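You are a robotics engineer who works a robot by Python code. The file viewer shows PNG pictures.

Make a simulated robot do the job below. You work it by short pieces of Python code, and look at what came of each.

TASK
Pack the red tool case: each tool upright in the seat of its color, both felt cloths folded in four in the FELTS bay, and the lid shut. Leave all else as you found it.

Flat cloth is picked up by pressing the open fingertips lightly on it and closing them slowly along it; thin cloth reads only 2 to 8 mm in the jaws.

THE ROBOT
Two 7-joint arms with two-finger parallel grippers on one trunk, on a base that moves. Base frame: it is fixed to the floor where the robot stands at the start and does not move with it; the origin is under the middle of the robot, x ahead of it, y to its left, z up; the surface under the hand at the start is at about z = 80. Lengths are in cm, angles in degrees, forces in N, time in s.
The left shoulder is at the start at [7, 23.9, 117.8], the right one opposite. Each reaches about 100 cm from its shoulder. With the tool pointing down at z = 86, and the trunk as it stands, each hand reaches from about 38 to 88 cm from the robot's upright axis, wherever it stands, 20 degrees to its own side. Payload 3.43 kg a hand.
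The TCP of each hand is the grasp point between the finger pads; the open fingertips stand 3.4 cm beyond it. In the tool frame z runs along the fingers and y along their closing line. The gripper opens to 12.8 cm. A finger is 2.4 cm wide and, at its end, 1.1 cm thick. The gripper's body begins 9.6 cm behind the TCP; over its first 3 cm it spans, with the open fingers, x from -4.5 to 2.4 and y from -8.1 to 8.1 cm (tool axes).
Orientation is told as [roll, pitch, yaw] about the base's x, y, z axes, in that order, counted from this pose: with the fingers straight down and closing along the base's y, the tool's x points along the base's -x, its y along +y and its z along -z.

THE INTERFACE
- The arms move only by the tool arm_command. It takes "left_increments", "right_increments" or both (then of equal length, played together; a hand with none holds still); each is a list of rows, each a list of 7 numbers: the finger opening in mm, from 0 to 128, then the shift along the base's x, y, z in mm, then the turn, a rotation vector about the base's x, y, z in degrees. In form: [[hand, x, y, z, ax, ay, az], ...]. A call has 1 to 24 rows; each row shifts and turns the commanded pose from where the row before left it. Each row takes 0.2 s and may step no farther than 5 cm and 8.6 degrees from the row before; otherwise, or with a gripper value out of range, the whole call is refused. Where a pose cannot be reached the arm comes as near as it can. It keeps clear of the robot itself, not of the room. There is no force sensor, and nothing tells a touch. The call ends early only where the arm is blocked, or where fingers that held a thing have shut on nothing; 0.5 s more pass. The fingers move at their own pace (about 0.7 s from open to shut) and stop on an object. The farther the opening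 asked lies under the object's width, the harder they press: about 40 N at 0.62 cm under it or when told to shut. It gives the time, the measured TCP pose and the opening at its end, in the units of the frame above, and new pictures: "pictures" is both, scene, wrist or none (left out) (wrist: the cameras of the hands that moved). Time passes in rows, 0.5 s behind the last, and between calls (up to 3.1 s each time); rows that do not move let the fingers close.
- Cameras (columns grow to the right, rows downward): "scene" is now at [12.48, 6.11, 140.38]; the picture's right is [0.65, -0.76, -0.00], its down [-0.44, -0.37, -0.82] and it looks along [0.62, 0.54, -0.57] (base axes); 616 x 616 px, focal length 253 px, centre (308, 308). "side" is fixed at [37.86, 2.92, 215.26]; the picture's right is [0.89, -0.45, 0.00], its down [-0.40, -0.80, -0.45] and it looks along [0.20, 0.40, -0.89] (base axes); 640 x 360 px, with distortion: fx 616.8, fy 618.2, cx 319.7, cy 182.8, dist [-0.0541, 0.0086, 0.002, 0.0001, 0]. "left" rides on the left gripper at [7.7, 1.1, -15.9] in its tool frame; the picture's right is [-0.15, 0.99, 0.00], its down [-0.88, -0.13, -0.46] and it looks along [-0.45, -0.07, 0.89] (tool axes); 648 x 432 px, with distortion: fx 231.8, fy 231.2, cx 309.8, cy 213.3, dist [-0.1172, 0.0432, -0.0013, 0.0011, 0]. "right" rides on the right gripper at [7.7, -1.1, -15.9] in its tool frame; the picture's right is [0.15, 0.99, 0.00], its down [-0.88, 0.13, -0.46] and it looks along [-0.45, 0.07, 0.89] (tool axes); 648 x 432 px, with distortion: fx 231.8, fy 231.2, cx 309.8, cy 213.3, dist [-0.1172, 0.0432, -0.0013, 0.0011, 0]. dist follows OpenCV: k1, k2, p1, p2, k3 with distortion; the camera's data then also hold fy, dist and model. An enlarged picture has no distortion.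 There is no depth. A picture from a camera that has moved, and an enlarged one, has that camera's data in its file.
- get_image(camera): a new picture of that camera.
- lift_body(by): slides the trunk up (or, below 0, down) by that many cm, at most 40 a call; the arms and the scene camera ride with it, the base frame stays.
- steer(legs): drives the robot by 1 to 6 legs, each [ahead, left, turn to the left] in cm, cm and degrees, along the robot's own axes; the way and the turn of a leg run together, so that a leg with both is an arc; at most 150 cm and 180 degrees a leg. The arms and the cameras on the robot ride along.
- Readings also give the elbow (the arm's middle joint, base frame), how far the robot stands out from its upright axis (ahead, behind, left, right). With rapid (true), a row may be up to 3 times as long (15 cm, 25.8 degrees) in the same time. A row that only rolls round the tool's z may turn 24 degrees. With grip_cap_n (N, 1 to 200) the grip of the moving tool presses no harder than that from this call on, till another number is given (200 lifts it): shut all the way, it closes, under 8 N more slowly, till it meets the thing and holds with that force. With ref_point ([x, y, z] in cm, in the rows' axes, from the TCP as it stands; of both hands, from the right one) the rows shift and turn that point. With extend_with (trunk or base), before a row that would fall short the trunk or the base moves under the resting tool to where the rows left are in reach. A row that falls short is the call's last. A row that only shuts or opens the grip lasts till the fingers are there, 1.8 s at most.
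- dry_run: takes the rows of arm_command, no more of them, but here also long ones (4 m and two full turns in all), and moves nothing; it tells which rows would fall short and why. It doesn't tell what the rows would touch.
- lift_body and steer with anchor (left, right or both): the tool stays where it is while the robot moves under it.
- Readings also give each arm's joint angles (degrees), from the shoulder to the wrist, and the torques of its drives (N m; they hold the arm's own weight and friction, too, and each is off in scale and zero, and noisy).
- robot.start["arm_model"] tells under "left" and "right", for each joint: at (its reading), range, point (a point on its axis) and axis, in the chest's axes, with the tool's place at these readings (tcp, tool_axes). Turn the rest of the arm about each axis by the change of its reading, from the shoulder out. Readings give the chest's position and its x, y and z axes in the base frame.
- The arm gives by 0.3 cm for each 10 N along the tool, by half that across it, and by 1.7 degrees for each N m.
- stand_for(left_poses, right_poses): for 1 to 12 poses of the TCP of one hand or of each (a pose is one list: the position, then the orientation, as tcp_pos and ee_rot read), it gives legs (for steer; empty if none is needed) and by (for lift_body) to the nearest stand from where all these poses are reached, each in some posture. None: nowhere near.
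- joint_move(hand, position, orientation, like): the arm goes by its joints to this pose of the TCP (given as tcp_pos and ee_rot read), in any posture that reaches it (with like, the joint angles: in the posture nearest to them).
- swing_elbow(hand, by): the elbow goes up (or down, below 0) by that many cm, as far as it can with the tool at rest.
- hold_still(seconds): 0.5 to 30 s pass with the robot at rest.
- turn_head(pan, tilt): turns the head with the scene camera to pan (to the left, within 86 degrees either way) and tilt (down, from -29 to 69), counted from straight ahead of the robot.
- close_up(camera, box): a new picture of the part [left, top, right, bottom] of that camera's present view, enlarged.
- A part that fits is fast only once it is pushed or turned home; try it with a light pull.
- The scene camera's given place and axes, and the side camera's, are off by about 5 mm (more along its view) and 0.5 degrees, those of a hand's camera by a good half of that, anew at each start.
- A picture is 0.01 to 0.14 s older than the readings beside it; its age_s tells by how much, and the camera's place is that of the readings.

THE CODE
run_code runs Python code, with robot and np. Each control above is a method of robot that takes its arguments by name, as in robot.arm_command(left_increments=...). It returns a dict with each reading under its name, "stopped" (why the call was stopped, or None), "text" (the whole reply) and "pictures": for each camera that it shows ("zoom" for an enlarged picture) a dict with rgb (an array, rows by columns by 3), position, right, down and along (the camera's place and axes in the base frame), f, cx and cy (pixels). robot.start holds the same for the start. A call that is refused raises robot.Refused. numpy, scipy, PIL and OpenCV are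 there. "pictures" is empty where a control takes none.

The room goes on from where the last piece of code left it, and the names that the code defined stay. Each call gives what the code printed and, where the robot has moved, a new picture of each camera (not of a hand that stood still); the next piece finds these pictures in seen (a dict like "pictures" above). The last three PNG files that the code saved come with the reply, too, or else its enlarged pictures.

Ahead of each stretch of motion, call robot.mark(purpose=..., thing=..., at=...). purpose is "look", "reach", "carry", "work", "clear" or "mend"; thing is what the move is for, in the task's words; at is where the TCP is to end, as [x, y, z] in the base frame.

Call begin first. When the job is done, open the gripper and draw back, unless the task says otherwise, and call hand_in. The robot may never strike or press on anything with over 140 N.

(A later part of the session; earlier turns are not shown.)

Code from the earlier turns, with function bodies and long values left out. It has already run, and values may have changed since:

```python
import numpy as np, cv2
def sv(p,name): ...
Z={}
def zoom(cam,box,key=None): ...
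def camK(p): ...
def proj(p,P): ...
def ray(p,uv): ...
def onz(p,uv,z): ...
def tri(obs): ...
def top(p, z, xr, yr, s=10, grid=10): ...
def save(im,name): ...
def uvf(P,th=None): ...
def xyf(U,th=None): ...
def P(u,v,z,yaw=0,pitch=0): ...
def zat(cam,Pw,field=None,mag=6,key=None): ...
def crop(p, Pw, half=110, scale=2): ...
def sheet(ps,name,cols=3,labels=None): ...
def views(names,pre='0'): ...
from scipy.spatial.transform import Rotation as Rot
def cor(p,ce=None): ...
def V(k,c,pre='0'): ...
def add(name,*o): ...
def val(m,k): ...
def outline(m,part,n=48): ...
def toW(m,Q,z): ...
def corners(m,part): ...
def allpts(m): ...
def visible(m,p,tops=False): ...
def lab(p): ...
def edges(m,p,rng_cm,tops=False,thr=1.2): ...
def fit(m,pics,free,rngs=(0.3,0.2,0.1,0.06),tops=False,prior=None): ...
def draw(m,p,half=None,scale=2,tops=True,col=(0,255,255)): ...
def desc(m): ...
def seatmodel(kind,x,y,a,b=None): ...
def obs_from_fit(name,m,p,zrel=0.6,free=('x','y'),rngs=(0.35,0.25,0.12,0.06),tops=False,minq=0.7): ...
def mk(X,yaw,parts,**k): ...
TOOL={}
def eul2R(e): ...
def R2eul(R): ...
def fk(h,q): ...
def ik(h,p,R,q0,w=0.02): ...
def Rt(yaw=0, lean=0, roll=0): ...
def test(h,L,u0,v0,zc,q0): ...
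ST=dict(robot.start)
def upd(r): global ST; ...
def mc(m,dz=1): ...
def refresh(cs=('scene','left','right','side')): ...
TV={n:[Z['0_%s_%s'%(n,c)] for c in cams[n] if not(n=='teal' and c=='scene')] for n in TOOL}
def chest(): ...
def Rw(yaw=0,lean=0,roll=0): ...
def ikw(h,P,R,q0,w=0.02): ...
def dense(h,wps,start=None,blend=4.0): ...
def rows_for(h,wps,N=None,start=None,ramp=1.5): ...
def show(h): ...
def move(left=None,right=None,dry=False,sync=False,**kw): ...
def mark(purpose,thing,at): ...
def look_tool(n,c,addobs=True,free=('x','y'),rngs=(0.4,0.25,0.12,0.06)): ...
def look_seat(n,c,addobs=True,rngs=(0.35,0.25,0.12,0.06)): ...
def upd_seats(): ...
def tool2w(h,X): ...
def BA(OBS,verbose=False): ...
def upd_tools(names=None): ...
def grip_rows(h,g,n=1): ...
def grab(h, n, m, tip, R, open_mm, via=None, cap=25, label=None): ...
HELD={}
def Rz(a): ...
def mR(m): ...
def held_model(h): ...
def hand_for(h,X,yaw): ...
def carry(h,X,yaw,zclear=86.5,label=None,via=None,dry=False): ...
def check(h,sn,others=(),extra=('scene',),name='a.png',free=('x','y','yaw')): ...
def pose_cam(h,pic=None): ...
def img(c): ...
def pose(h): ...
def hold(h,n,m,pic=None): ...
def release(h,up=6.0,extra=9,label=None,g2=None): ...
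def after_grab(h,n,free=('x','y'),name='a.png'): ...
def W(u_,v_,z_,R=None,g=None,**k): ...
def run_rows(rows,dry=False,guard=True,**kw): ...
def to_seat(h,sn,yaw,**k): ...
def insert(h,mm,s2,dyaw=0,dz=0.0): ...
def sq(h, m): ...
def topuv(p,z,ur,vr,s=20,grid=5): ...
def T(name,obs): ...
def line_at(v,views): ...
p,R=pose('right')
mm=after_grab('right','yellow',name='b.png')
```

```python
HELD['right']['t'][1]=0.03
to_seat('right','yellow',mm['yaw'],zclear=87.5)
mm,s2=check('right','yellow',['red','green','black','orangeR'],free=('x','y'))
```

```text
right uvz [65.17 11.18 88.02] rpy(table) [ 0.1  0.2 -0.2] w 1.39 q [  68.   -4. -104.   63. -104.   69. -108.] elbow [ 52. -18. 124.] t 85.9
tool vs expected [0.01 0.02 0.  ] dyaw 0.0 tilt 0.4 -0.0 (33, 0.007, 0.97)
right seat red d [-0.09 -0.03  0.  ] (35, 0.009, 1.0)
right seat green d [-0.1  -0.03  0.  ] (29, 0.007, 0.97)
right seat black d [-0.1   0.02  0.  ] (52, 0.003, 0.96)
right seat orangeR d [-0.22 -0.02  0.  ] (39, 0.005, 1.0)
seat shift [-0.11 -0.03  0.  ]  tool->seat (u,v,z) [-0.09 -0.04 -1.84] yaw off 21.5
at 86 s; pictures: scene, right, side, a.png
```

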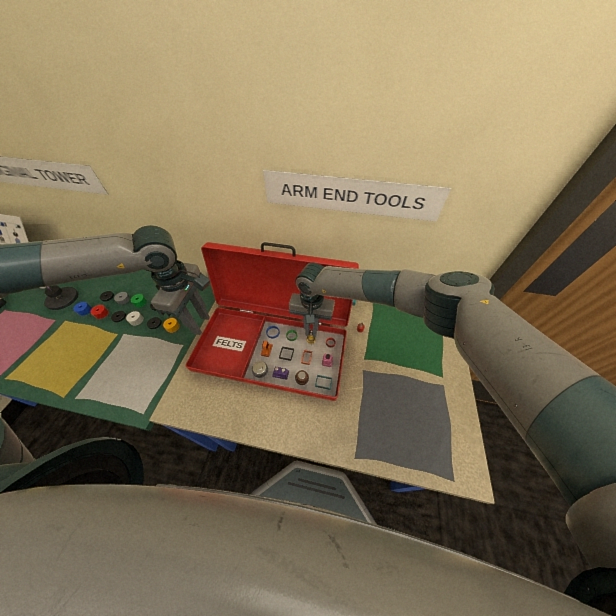

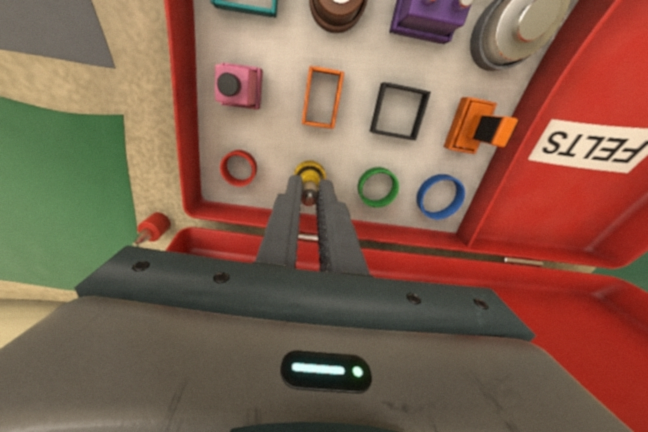

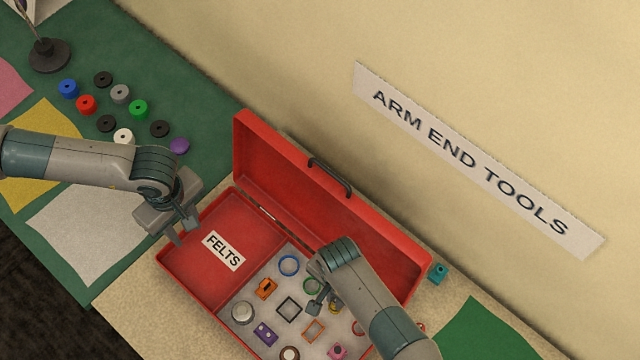

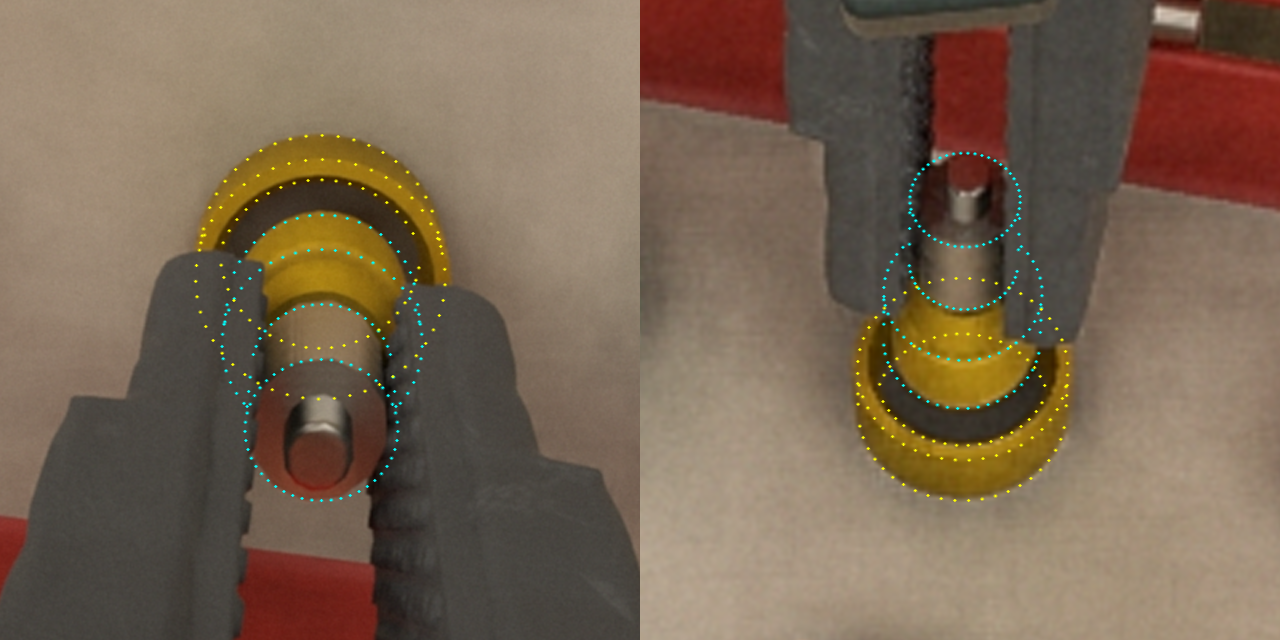

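```python
insert('right',mm,s2,dz=0.05)
release('right',extra=12,up=6.5)
HINGE=np.array([70.6,83.7]); LID={'phi':99.5}
def hand_pts(h,w):
    P_=[]
    def box(xr,yr,zr,st=1.0):
        g=np.meshgrid(*[np.linspace(a,b,max(2,int((b-a)/st)+1)) for a,b in(xr,yr,zr)],indexing='ij'); return np.stack(g,-1).reshape(-1,3)
    for s in(-1,1):
        P_.append(box((-1.2,1.2),(w/2,w/2+1.1),(0,3.4))*[1,s,1]); P_.append(box((-1.4,1.4),(w/2,w/2+1.8),(-9.6,0))*[1,s,1])
    P_.append(box((-4.5,2.4),(-8.1,8.1),(-16.5,-9.6)))
    P_.append(box((5.5,10),(-3.3,3.3),(-18.5,-14)))
    t=np.arange(24)*np.pi/12
    for z in np.arange(-29,-16,1.5): P_.append(np.stack([5.5*np.cos(t),5.5*np.sin(t),np.full(24,z)],1))
    return np.concatenate(P_)
def boxdist(Q,lo,hi):
    d=np.maximum(np.array(lo)-Q,Q-np.array(hi)); return np.linalg.norm(np.maximum(d,0),axis=1)+np.minimum(d.max(1),0)
def lidframe(U,phi):
    a=np.radians(phi); n=np.array([-np.cos(a),np.sin(a)]); t=np.array([np.sin(a),np.cos(a)]); d=U[:,[0,2]]-HINGE
    return np.stack([d@n,U[:,1],d@t],1)
WALL=91.5
def clearance(h,rows,start=None,phi=None):
    p,R=start if start is not None else pose(h); p=p.copy(); out=[]
    for r in rows:
        p=p+np.array(r[1:4])/10; R=Rot.from_rotvec(np.radians(r[4:7])).as_matrix()@R
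        U=uvf(hand_pts(h,max(r[0]/10,2))@R.T+p)
        out.append([boxdist(lidframe(U,LID['phi'] if phi is None else phi),[0.5,-1,0],[25.3,49.2,4.4]).min(),(WALL-U[:,0]).min(),U[:,2].min()])
    out=np.array(out); print('min clearance: lid %.1f (row %d) wall %.1f lowest z %.1f'%(out[:,0].min(),out[:,0].argmin(),out[:,1].min(),out[:,2].min())); return out
print(lidframe(np.array([[74.95,0,108.17],[71.29,0,84.17],[77.15,24,108.12],[77.69,24,110.87]]),99.5))
m=TOOL['red']; Rr=Rw(50,15); c=np.array([m['x'],m['y'],m['z']+1.6]); P_=c-Rr[:,2]*3.4
via=[W(65,-6,92.5,Rw(35,12),44,v=4.2,b=4)]
w=via+[dict(p=P_-Rr[:,2]*4.5,R=Rr,g=44,v=3.5,b=1.5),dict(p=P_,v=2.0)]
rows=rows_for('right',w); clearance('right',rows); run_rows({'right':rows},dry=True)
```

```text
right uvz [65.11 11.18 86.28] rpy(table) [ 0.1  0.2 -0.1] w 1.39 q [  67.   -4. -105.   60. -105.   68. -109.] elbow [ 52. -17. 124.] t 87.3
reached - aimed [0.03 0.04 0.05]
slip [0.   0.03 0.  ] (36, 0.011, 0.92)
right uvz [65.09 11.15 92.67] rpy(table) [ 0.1  0.2 -0.1] w 2.58 q [  72.   -2. -103.   69. -102.   72. -105.] elbow [ 53. -19. 127.] t 89.3
[[24.85  0.    0.25]
 [ 0.58  0.    0.6 ]
 [25.17 24.    2.43]
 [27.97 24.    2.51]]
min clearance: lid 1.8 (row 10) wall 11.2 lowest z 81.3
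dry 11 rows: every row is in reach
at 89 s; pictures: scene, right, side, c.png
```

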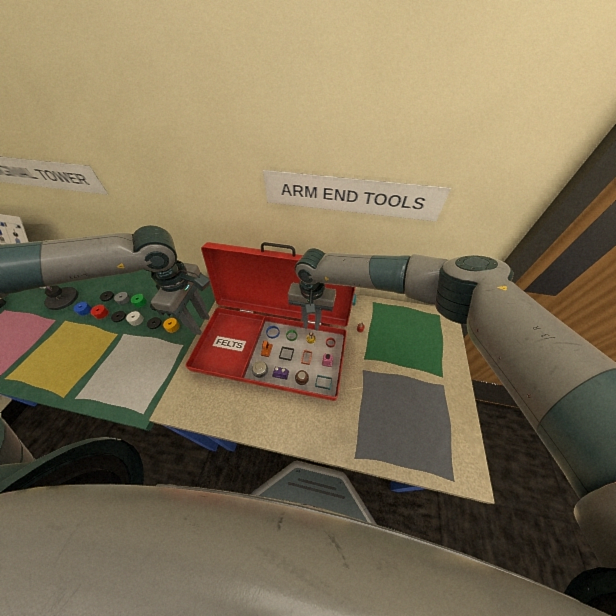

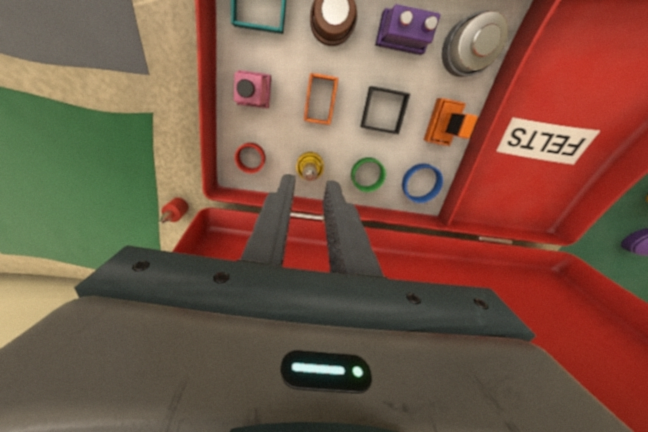

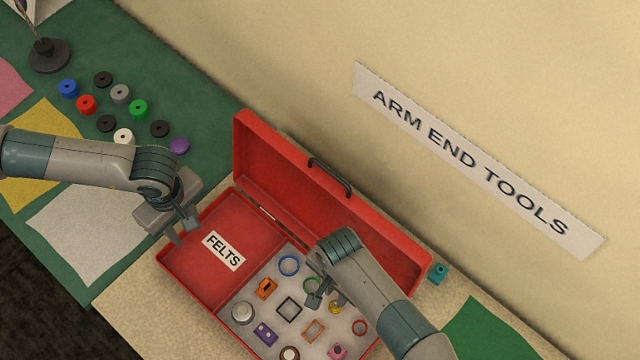

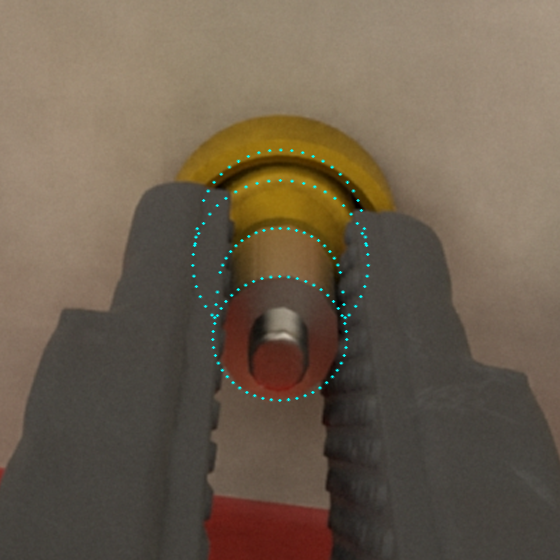

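```python
def grab(h,n,m,tip,R,open_mm,via=None,cap=18,label=None,back=3.5,dry=False):
    c=np.array([m['x'],m['y'],m['z']+tip]); P_=c-R[:,2]*3.4
    w=(via or [])+[dict(p=P_-R[:,2]*back,R=R,g=open_mm,v=3.5,b=1.5),dict(p=P_,v=2.0)]
    rows=rows_for(h,w)+grip_rows(h,open_mm)+grip_rows(h,0)
    cl=clearance(h,rows)
    if dry: return run_rows({h:rows},dry=True)
    if cl[:,:2].min()<0.8: raise RuntimeError('too close')
    mark('reach',label or n+' tool',P_)
    return run_rows({h:rows},grip_cap_n=cap)
grab('right','red',TOOL['red'],1.6,Rr,44,via=via,back=4.5)
mm=after_grab('right','red',name='b.png')
```

```text
min clearance: lid 1.8 (row 10) wall 11.2 lowest z 81.3
right uvz [72.88 -6.51 84.97] rpy(table) [ -0.1 -14.9  50.1] w 2.46 q [  70.   19. -111.   72. -105.   44. -167.] elbow [ 52. -34. 126.] t 93.4
red moved by [0.03 0.01 0.  ] dyaw 0.0 (51, 0.01, 0.92)
in hand [0.31 0.01 5.01]
at 93 s; pictures: scene, right, side, b.png
```

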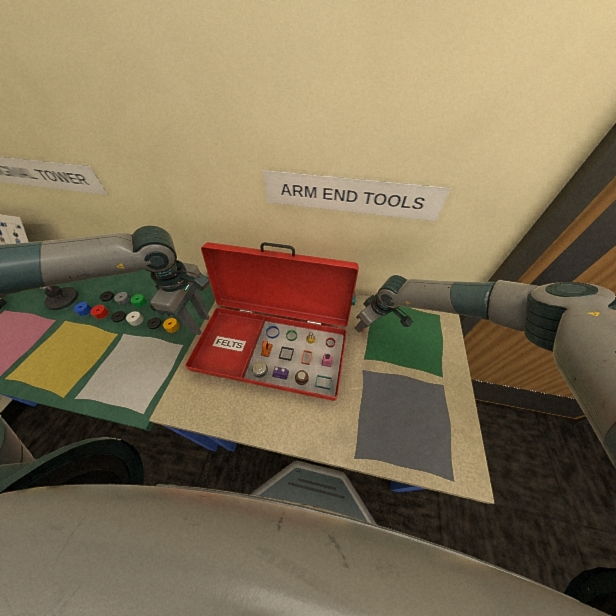

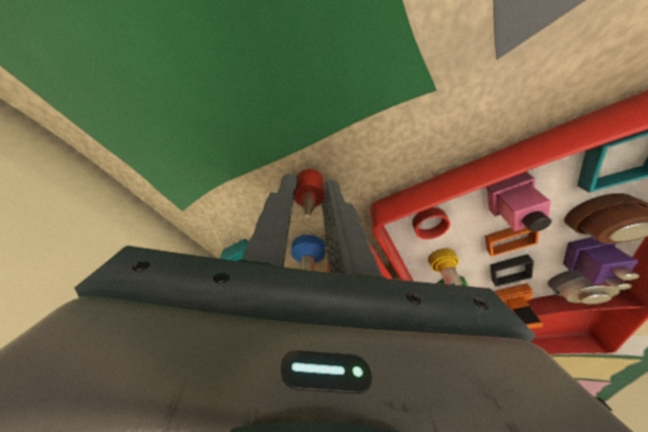

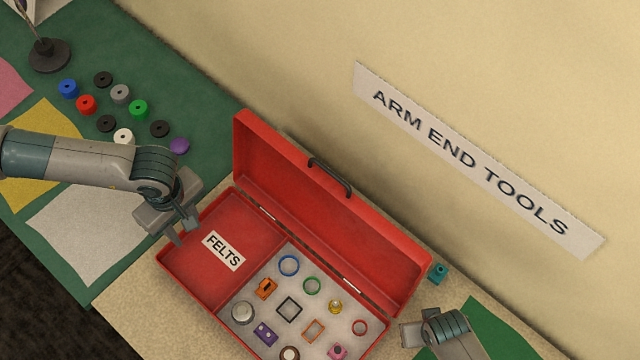

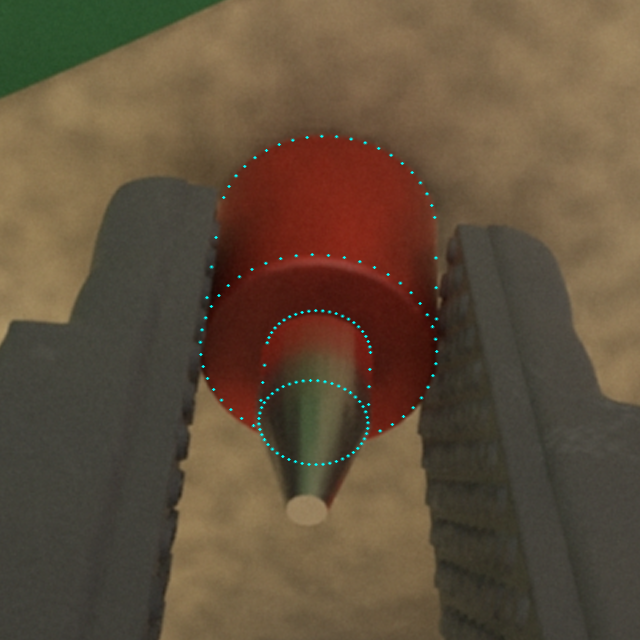

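```python
Z['blue0']=zoom('right',[255,215,363,287]); Z['blue0']['cam']='right'; save(Z['blue0']['rgb'],'b.png')
def carry(h,X,yaw,zclear=86.5,label=None,via=None,dry=False):
    m=held_model(h); p,R=pose(h); P1,R1=hand_for(h,X,yaw)
    w=[dict(p=p+[0,0,zclear-m['z']],R=R,v=3.0,b=2.5)]+(via or [])+[dict(p=P1+[0,0,zclear-X[2]],R=R1,v=4.5,b=2.5),dict(p=P1,v=2.0)]
    rows=rows_for(h,w); cl=clearance(h,[[ST[h+'_gripper_width']*10]+r[1:] for r in rows])
    if dry: return run_rows({h:rows},dry=True)
    if cl[:,:2].min()<0.8: raise RuntimeError('too close')
    mark('carry',label or HELD[h]['n']+' tool',P1)
    return run_rows({h:rows})
to_seat('right','red',mm['yaw']-40,zclear=86.5,via=[W(66,-3.5,91.5,Rw(25,15),v=4.5,b=4)])
mm,s2=check('right','red',['teal','green','orangeR'],free=('x','y'))
```

```text
min clearance: lid 1.6 (row 3) wall 11.2 lowest z 82.3
right uvz [64.25  3.93 87.27] rpy(table) [ -0.1 -14.9  10. ] w 2.46 q [  68.   10. -108.   86. -128.   65.  -99.] elbow [ 52. -27. 124.] t 96.4
tool vs expected [0.04 0.02 0.  ] dyaw 0.0 tilt -0.0 -0.0 (51, 0.01, 0.9)
right seat teal d [-0.08  0.06  0.  ] (16, 0.002, 1.0)
right seat green d [-0.    0.01  0.  ] (21, 0.009, 0.9)
right seat orangeR d [-0.02  0.05  0.  ] (73, 0.008, 1.0)
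seat shift [-0.03  0.04  0.  ]  tool->seat (u,v,z) [-0.08  0.03 -1.84] yaw off -28.4
at 96 s; pictures: scene, right, side, b.png, a.png
```

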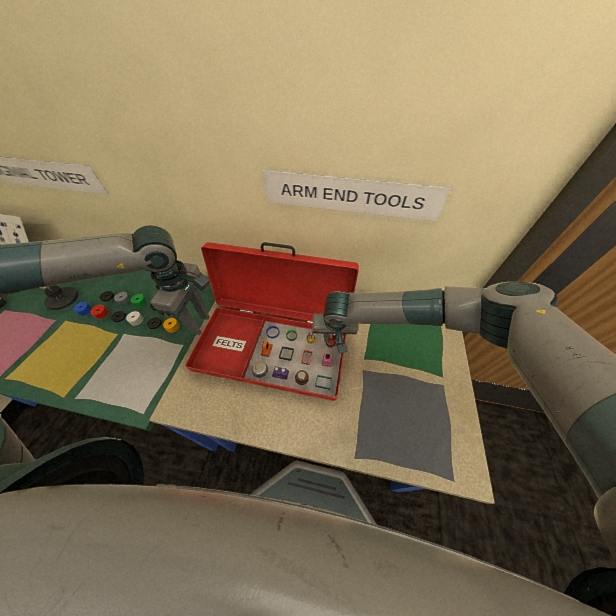

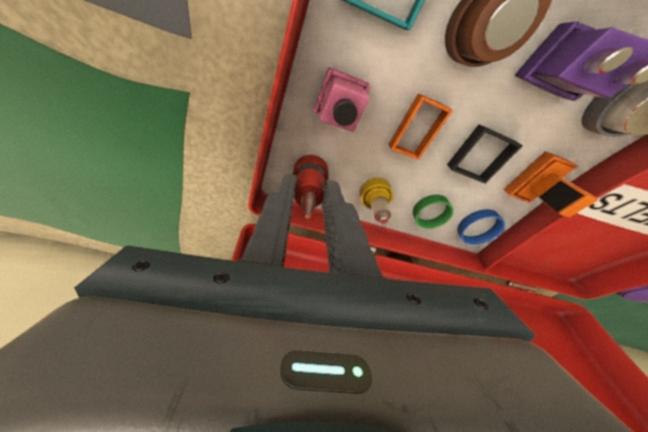

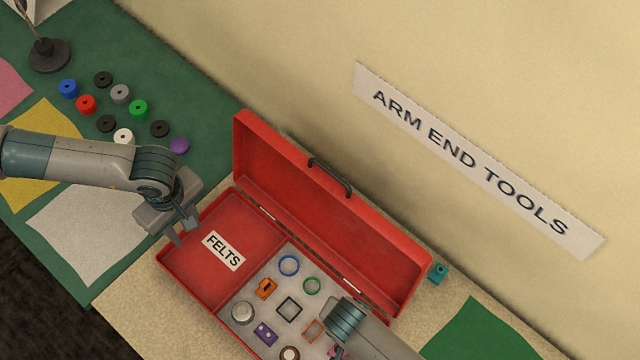

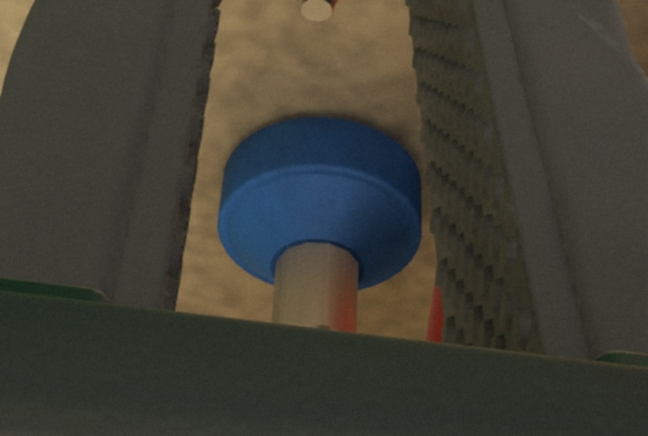

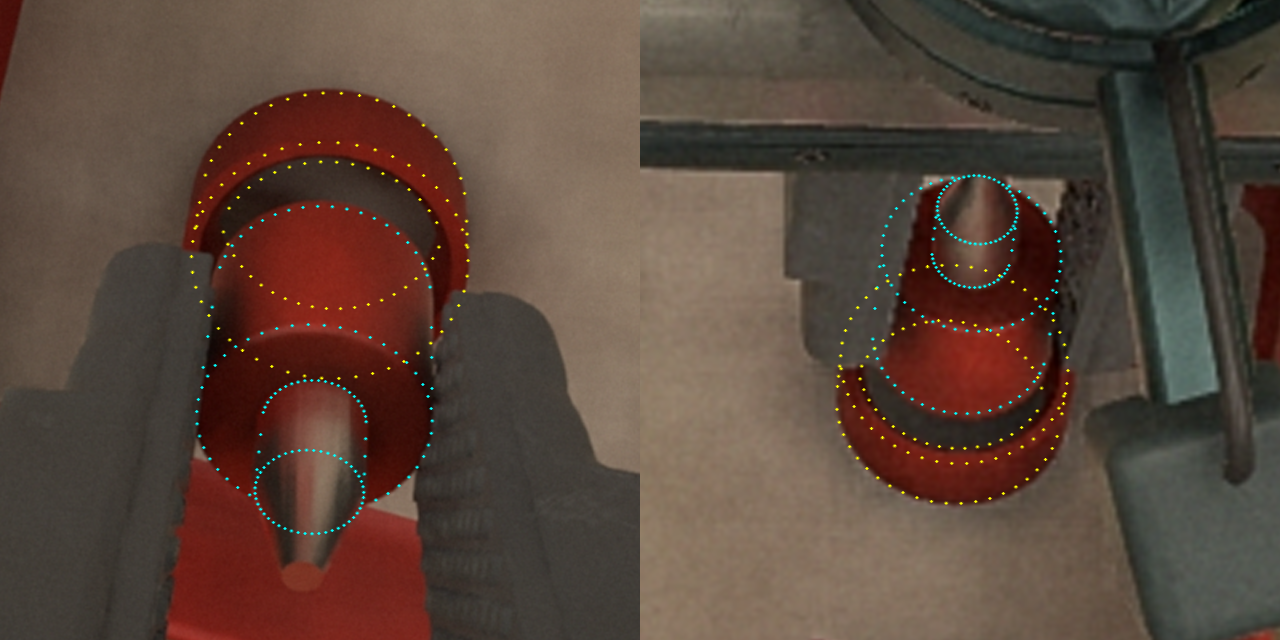

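```python
insert('right',mm,s2,dz=0.08)
release('right',extra=10,up=6.5)
HB=np.array([27.97,2.51])  # bar in the lid's frame
def bar_at(phi,v=24.2):
    a=np.radians(phi); n=np.array([-np.cos(a),np.sin(a)]); t=np.array([np.sin(a),np.cos(a)]); q=HINGE+HB[0]*n+HB[1]*t
    return np.array([q[0],v,q[1]])
def Rbar(al,yaw=90):
    # al: pitch of the fingers under the horizontal, pointing toward +u
    return Rz(21.5)@Rot.from_euler('y',-(90-al),degrees=True).as_matrix()@Rt(yaw)
def lid_pose(phi,al,yaw=90,ov=1.3):
    R=Rbar(al,yaw); return xyf(bar_at(phi))-R[:,2]*(3.4-ov),R
print(bar_at(99.5),bar_at(0))
c0,A0=chest()
for zc in(141,130):
  for phi,al in[(99.5,80),(75,75),(50,70),(25,65),(0,60),(0,70),(0,80),(0,90)]:
    P_,R=lid_pose(phi,al)
    q,e,pts=ik('left',A0.T@(P_-[c0[0],c0[1],zc]),A0.T@R,np.array(ST['left_joint angles']))
    print(zc,phi,al,'%.2f'%e,q.round(0),uvf(pts[3]@A0.T+[c0[0],c0[1],zc]).round(0))
```

```text
right uvz [64.19  4.   85.58] rpy(table) [ -0.1 -14.9   9.8] w 2.46 q [  67.    9. -109.   84. -129.   64.  -99.] elbow [ 52. -27. 123.] t 98.2
reached - aimed [0.02 0.04 0.08]
slip [0.05 0.01 0.  ] (49, 0.009, 0.98)
right uvz [64.16  3.96 92.03] rpy(table) [ -0.2 -14.9   9.8] w 3.46 q [  72.   11. -107.   92. -125.   69.  -97.] elbow [ 53. -28. 127.] t 100.2
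[ 77.69  24.2  110.87] [42.63 24.2  86.21]
141 99.5 80 0.00 [  81.   37.  -82.   86. -105.   85.  -41.] [ 49.  47. 136.]
141 75 75 0.00 [  77.   48.  -81.  116. -112.   88.  -22.] [ 43.  54. 135.]
141 50 70 0.00 [  66.   54.  -82.  138. -127.   90.   -8.] [ 39.  57. 130.]
141 25 65 2.01 [  53.   55.  -94.  142. -154.   87.    1.] [ 34.  58. 124.]
141 0 60 4.79 [ -24.  -21.   26.  133. -162.   77. -126.] [ -1.  10. 103.]
141 0 70 0.95 [  43.   53.  -98.  133. -162.   79.    2.] [ 32.  57. 120.]
141 0 80 0.00 [  41.   52.  -90.  130. -149.   80.   -6.] [ 32.  56. 119.]
141 0 90 0.00 [  46.   51.  -91.  125. -133.   79.  -11.] [ 34.  56. 121.]
130 99.5 80 0.00 [ 89.  36. -79.  86. -99.  94. -41.] [ 49.  47. 130.]
130 75 75 0.00 [  88.   47.  -78.  116. -100.   95.  -23.] [ 44.  54. 130.]
130 50 70 0.00 [  81.   54.  -78.  141. -109.   96.   -6.] [ 40.  57. 127.]
130 25 65 6.83 [  95.   51. -118.  142. -126.   75.    8.] [ 42.  56. 131.]
130 0 60 5.10 [  51.   54. -100.  142. -162.   86.    5.] [ 34.  57. 112.]
130 0 70 3.26 [  58.   54. -102.  142. -149.   84.    4.] [ 36.  57. 115.]
130 0 80 0.78 [  54.   55.  -90.  142. -135.   88.   -2.] [ 35.  58. 114.]
130 0 90 0.00 [  57.   54.  -88.  138. -121.   88.   -6.] [ 36.  57. 115.]
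at 100 s; pictures: scene, right, side, c.png
```

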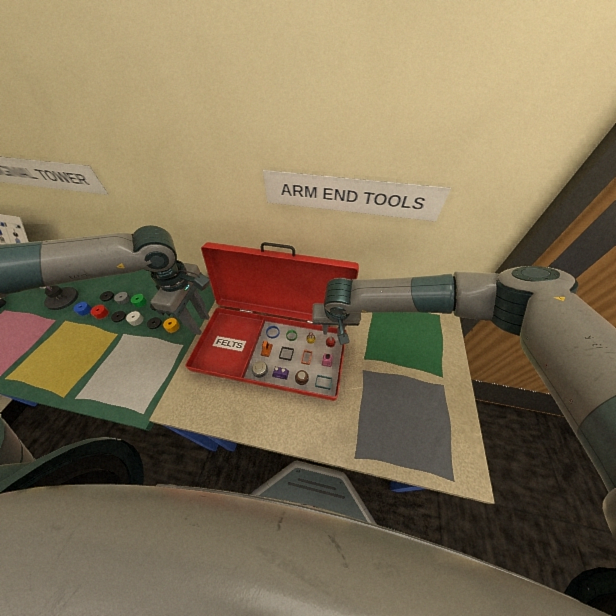

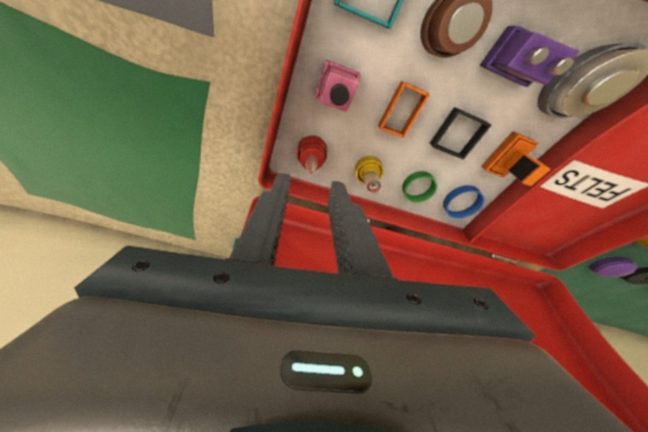

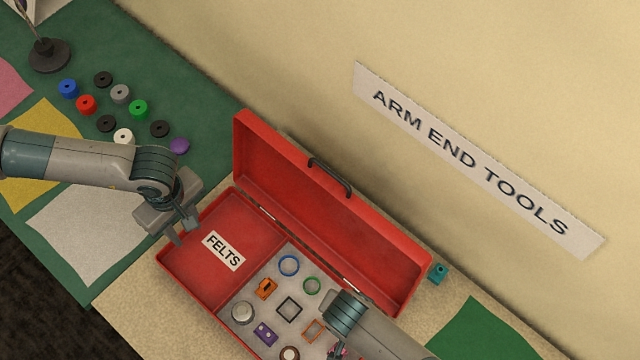

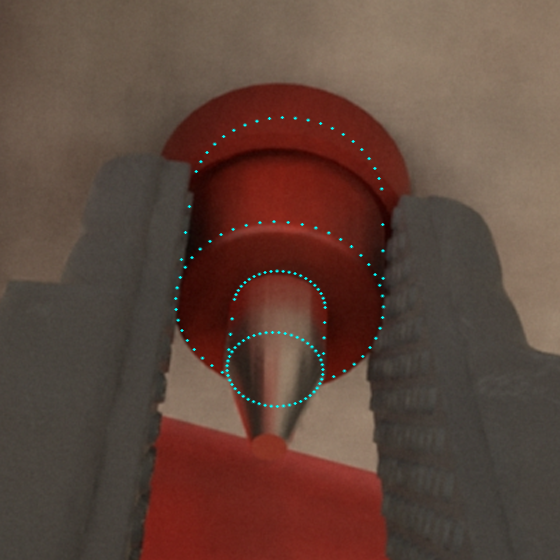

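```python
def al_of(phi): return 82+10*phi/99.5
P0,Rb=lid_pose(99.5,al_of(99.5),ov=1.6)
wl=[W(61,31,118,Rbar(91),40,v=4.5,b=6),dict(p=P0-Rb[:,2]*4.5,R=Rb,g=36,v=4.0,b=2),dict(p=P0,v=2.0)]
wr=[W(64,-8,95,Rw(10,15),50,v=4,b=3),W(66,-18,96,Rw(10,15),50,v=4)]
rl=rows_for('left',wl); clearance('left',rl); rr_=rows_for('right',wr); clearance('right',rr_)
mark('reach','lid',P0)
run_rows({'left':rl,'right':rr_})
refresh()
q=zat('left',xyf(bar_at(99.5)),mag=3.5); im=q['rgb'].copy()
for v in np.arange(20,29,1.):
    a,b=proj(cor(q),xyf(bar_at(99.5,v))); cv2.circle(im,(int(a),int(b)),2,(0,255,255),-1)
sheet([im,zat('scene',xyf(bar_at(99.5)),mag=6)],'a.png')
```

```text
min clearance: lid 0.7 (row 12) wall 5.0 lowest z 101.6
min clearance: lid 4.8 (row 0) wall 22.3 lowest z 88.7
left uvz [ 77.77  24.02 112.68] rpy(table) [ 2.  -0.2 90.1] w 3.65 q [ 82.  32. -82.  74. -96.  93. -48.] elbow [ 51.  44. 136.] t 104.0
right uvz [ 65.98 -17.9   95.98] rpy(table) [ -0.2 -15.1  10.4] w 4.85 q [  78.   38. -109.  106. -123.   62. -111.] elbow [ 47. -47. 133.] t 104.0
at 104 s; pictures: scene, right, left, side, a.png
```

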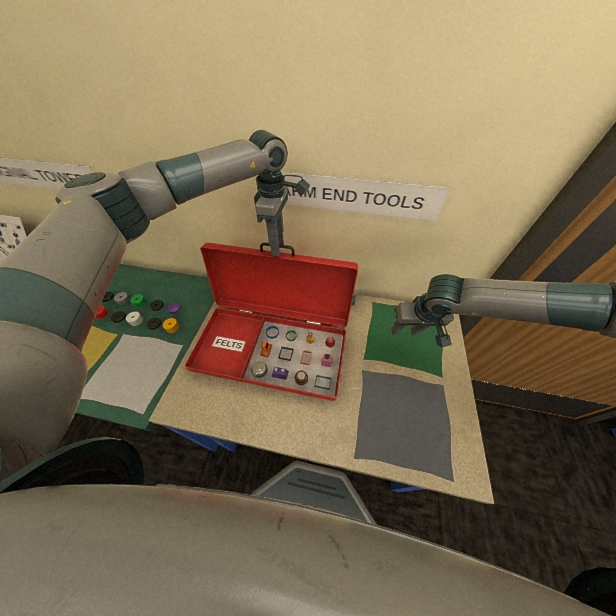

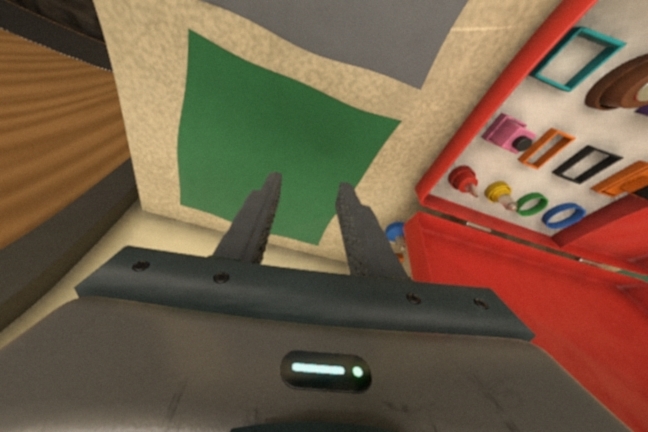

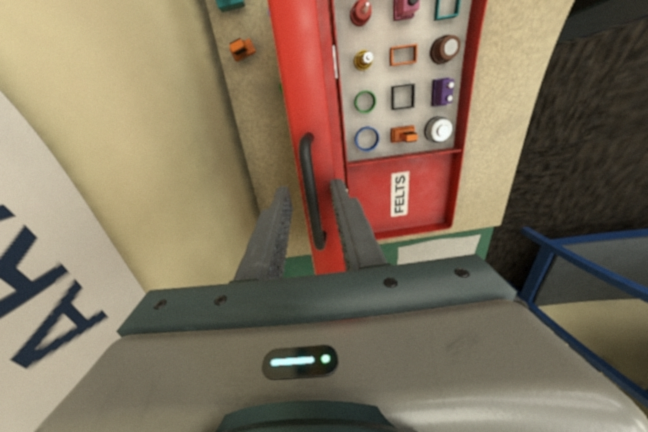

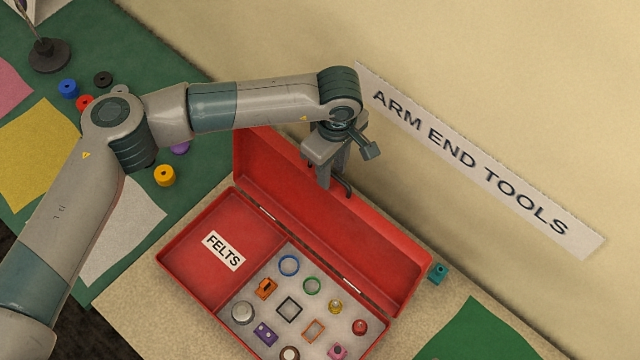

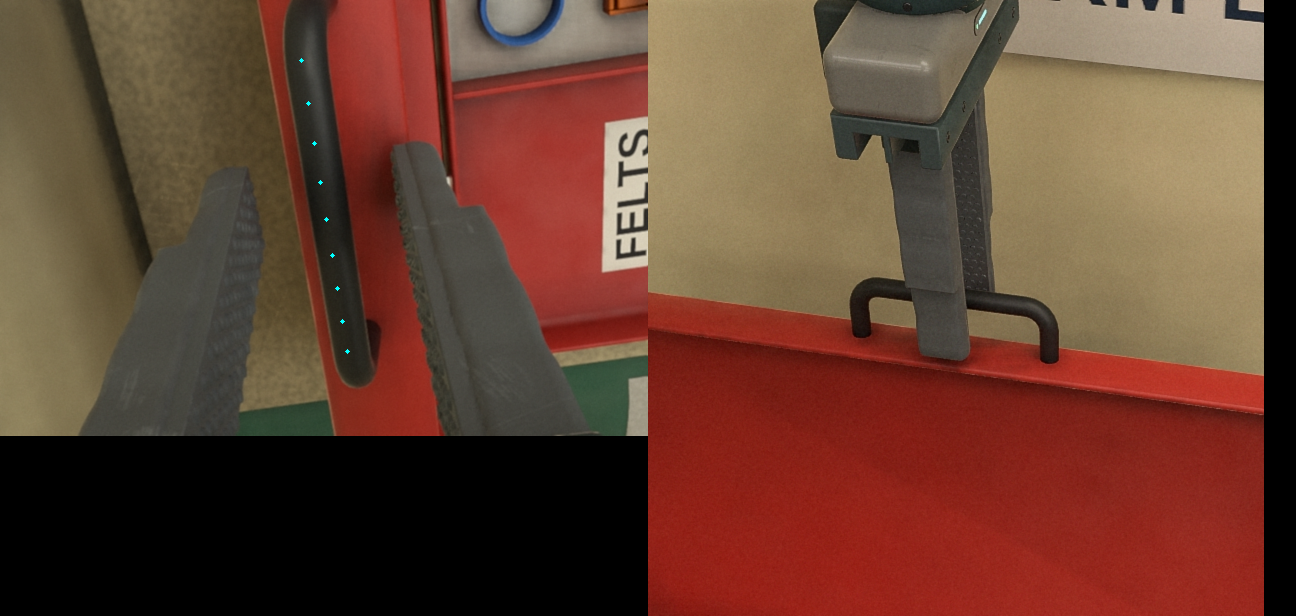

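```python
def rows_from_poses(h,poses,g):
    p,R=pose(h); rows=[]
    for k,(P_,R1) in enumerate(poses):
        gg=g[k] if hasattr(g,'__len__') else g
        rows.append([gg,*((P_-p)*10),*np.degrees(Rot.from_matrix(R1@R.T).as_rotvec())]); p,R=P_,R1
    return rows
def ease(N,a=3,b=5):
    tt=np.linspace(0,N,50*N+1); vel=np.minimum(1,np.minimum(tt/a,(N-tt)/b)); s=np.concatenate([[0],np.cumsum((vel[1:]+vel[:-1])/2)]); return s[50::50]/s[-1]
def arc(h,p0,p1,N,ov=1.6,a=3,b=6):
    return [lid_pose(ph,al_of(ph),ov=ov) for ph in p0+(p1-p0)*ease(N,a,b)]
rows=grip_rows('left',0)+rows_from_poses('left',arc('left',99.5,2.0,22),0)
mark('work','lid',lid_pose(2,al_of(2),ov=1.6)[0])
run_rows({'left':rows},grip_cap_n=15); LID['phi']=2
refresh()
sheet([zat('left',xyf(bar_at(2)),mag=3.5),zat('right',xyf([47,-1,85]),mag=4),zat('side',xyf([80,12,82]),mag=3),zat('scene',xyf([80,12,82]),mag=6)],'a.png',2)
```

```text
left uvz [42.48 24.08 89.04] rpy(table) [-8.1  0.6 90.4] w 0.99 q [  48.   53.  -97.  131. -145.   78.   -3.] elbow [ 34.  57. 122.] t 110.9
at 111 s; pictures: scene, left, side, a.png
```

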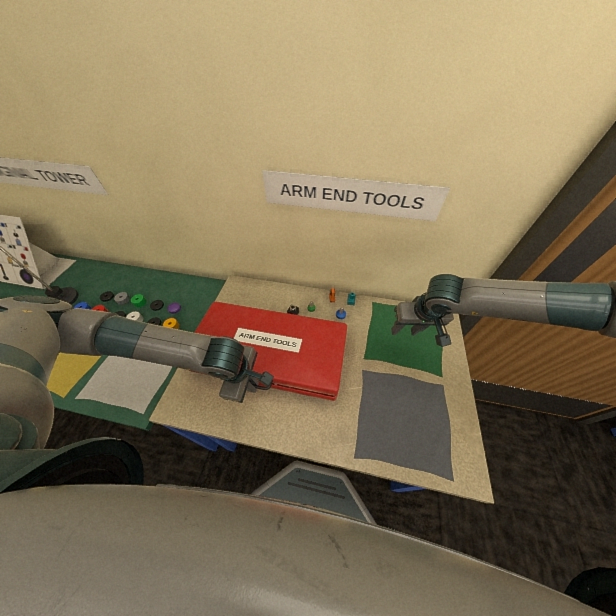

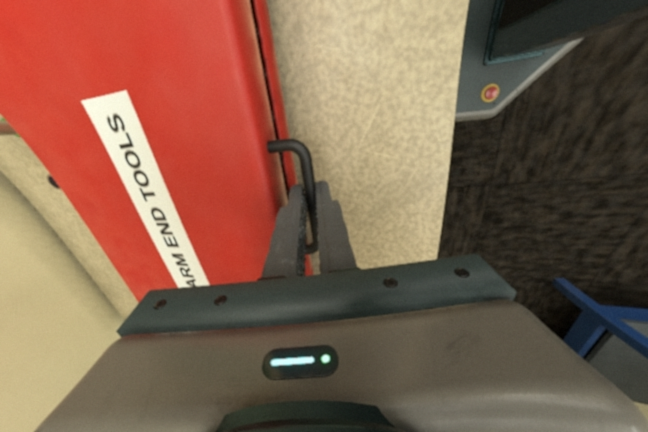

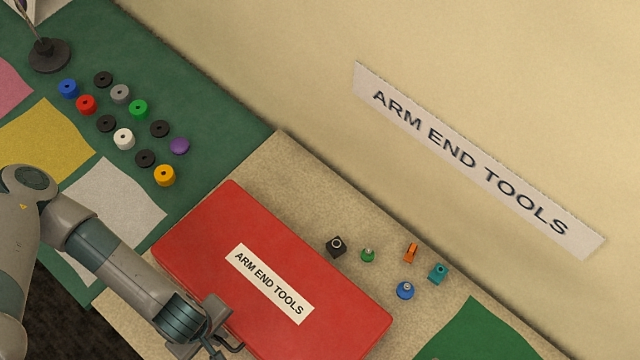

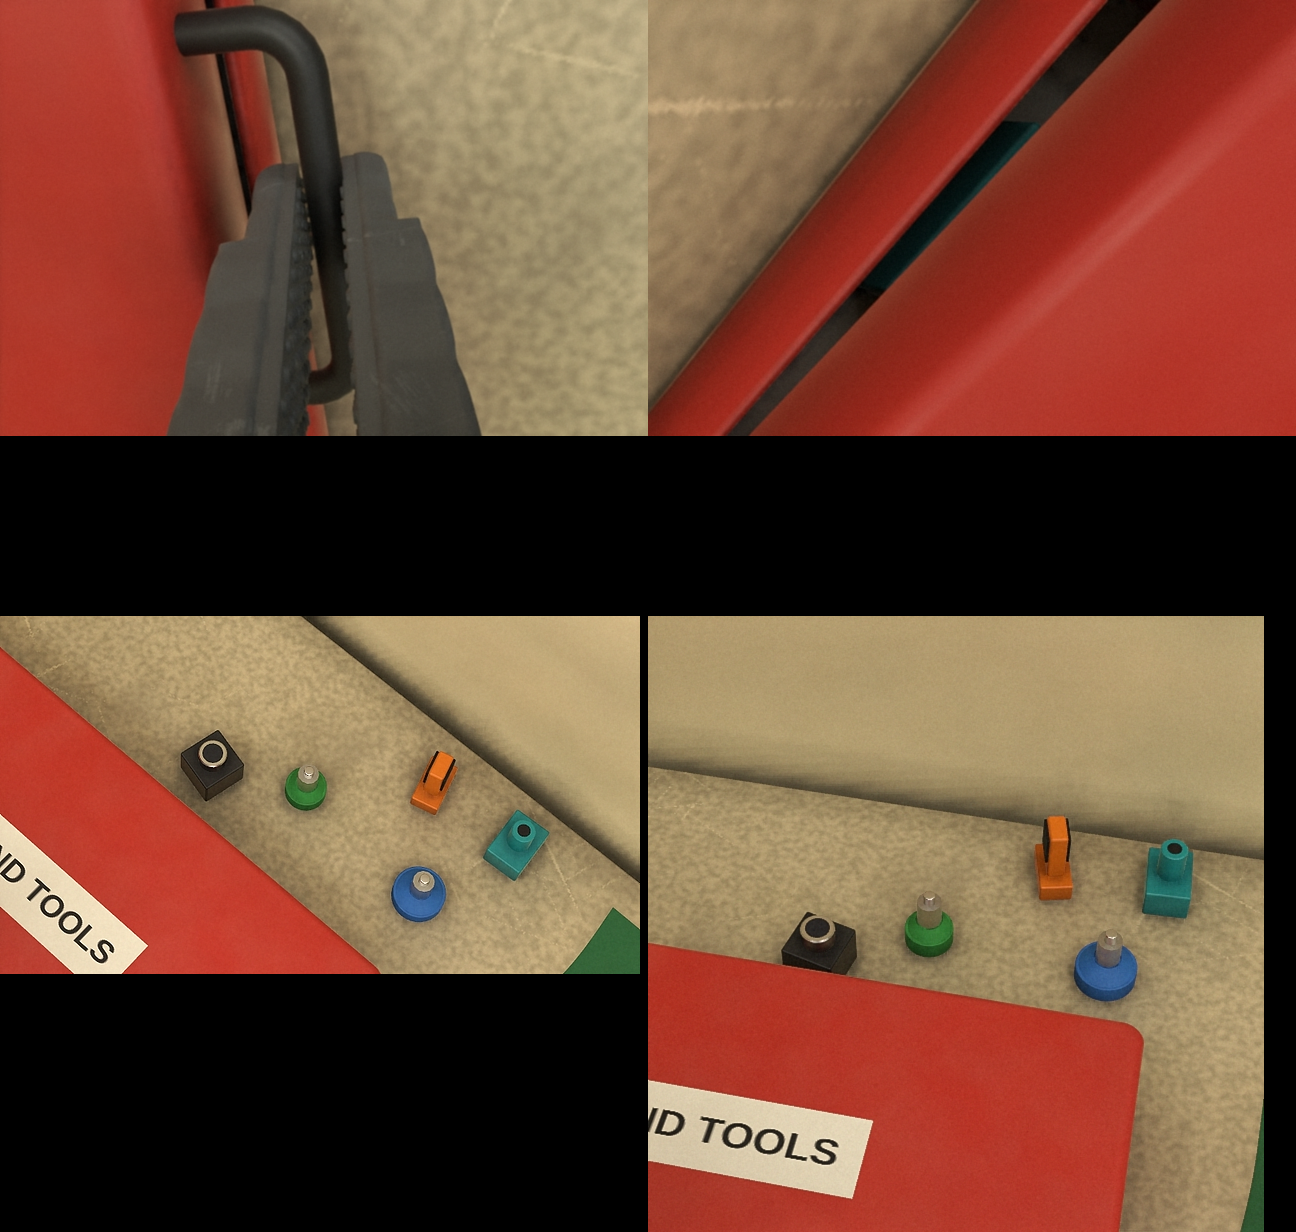

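```python
sd_=zat('side',xyf([80,12,82]),mag=3); sc_=zat('scene',xyf([80,12,82]),mag=6)
Xb=T('black',[(sd_,(212,138)),(sc_,(169,313))]); Xg=T('green',[(sd_,(308,155)),(sc_,(281,283))]); Xo=T('orange2',[(sd_,(442,146)),(sc_,(409,208))]); Xbl=T('blue',[(sd_,(425,263)),(sc_,(463,320))]); T('teal',[(sd_,(524,215)),(sc_,(526,232))])
TOOL['black']=mk(Xb,-18,[('b','a','b',0,'h',0,0),('c','d',0,'h','H',0,0)],a=3.55,b=3.55,h=2.6,d=2.1,H=Xb[2]-80)
TOOL['green']=mk(Xg,0,[('c','a',0,0,'h',0,0),('c','d',0,2.2,'H',0,0)],a=3.1,h=1.4,d=1.58,H=3.9)
TOOL['blue']=mk(Xbl,0,[('c','a',0,0,'h',0,0),('c','d',0,2.2,'H',0,0)],a=3.9,h=1.4,d=1.58,H=3.9)
TOOL['orange2']=dict(TOOL['orange']); TOOL['orange2'].update(x=Xo[0],y=Xo[1],yaw=32,moved=False)
ims=[]
for n in('black','green','blue','orange2','teal'):
    m=TOOL[n]; m['z']=80.02; TV[n]=[zat(c,mc(m,2)) for c in('side','scene')]
    for p in TV[n]: ims.append(draw(m,p))
sheet(ims,'a.png',4)
```

```text
black [75.62 20.22 83.99] [0.0, 0.0]
green [79.48 13.82 83.96] [0.05, 0.05]
orange2 [86.44  6.58 85.15] [0.0, 0.0]
blue [78.74  1.94 84.11] [0.0, 0.0]
teal [86.49 -1.24 84.47] [0.05, 0.05]
at 111 s; pictures: a.png
```

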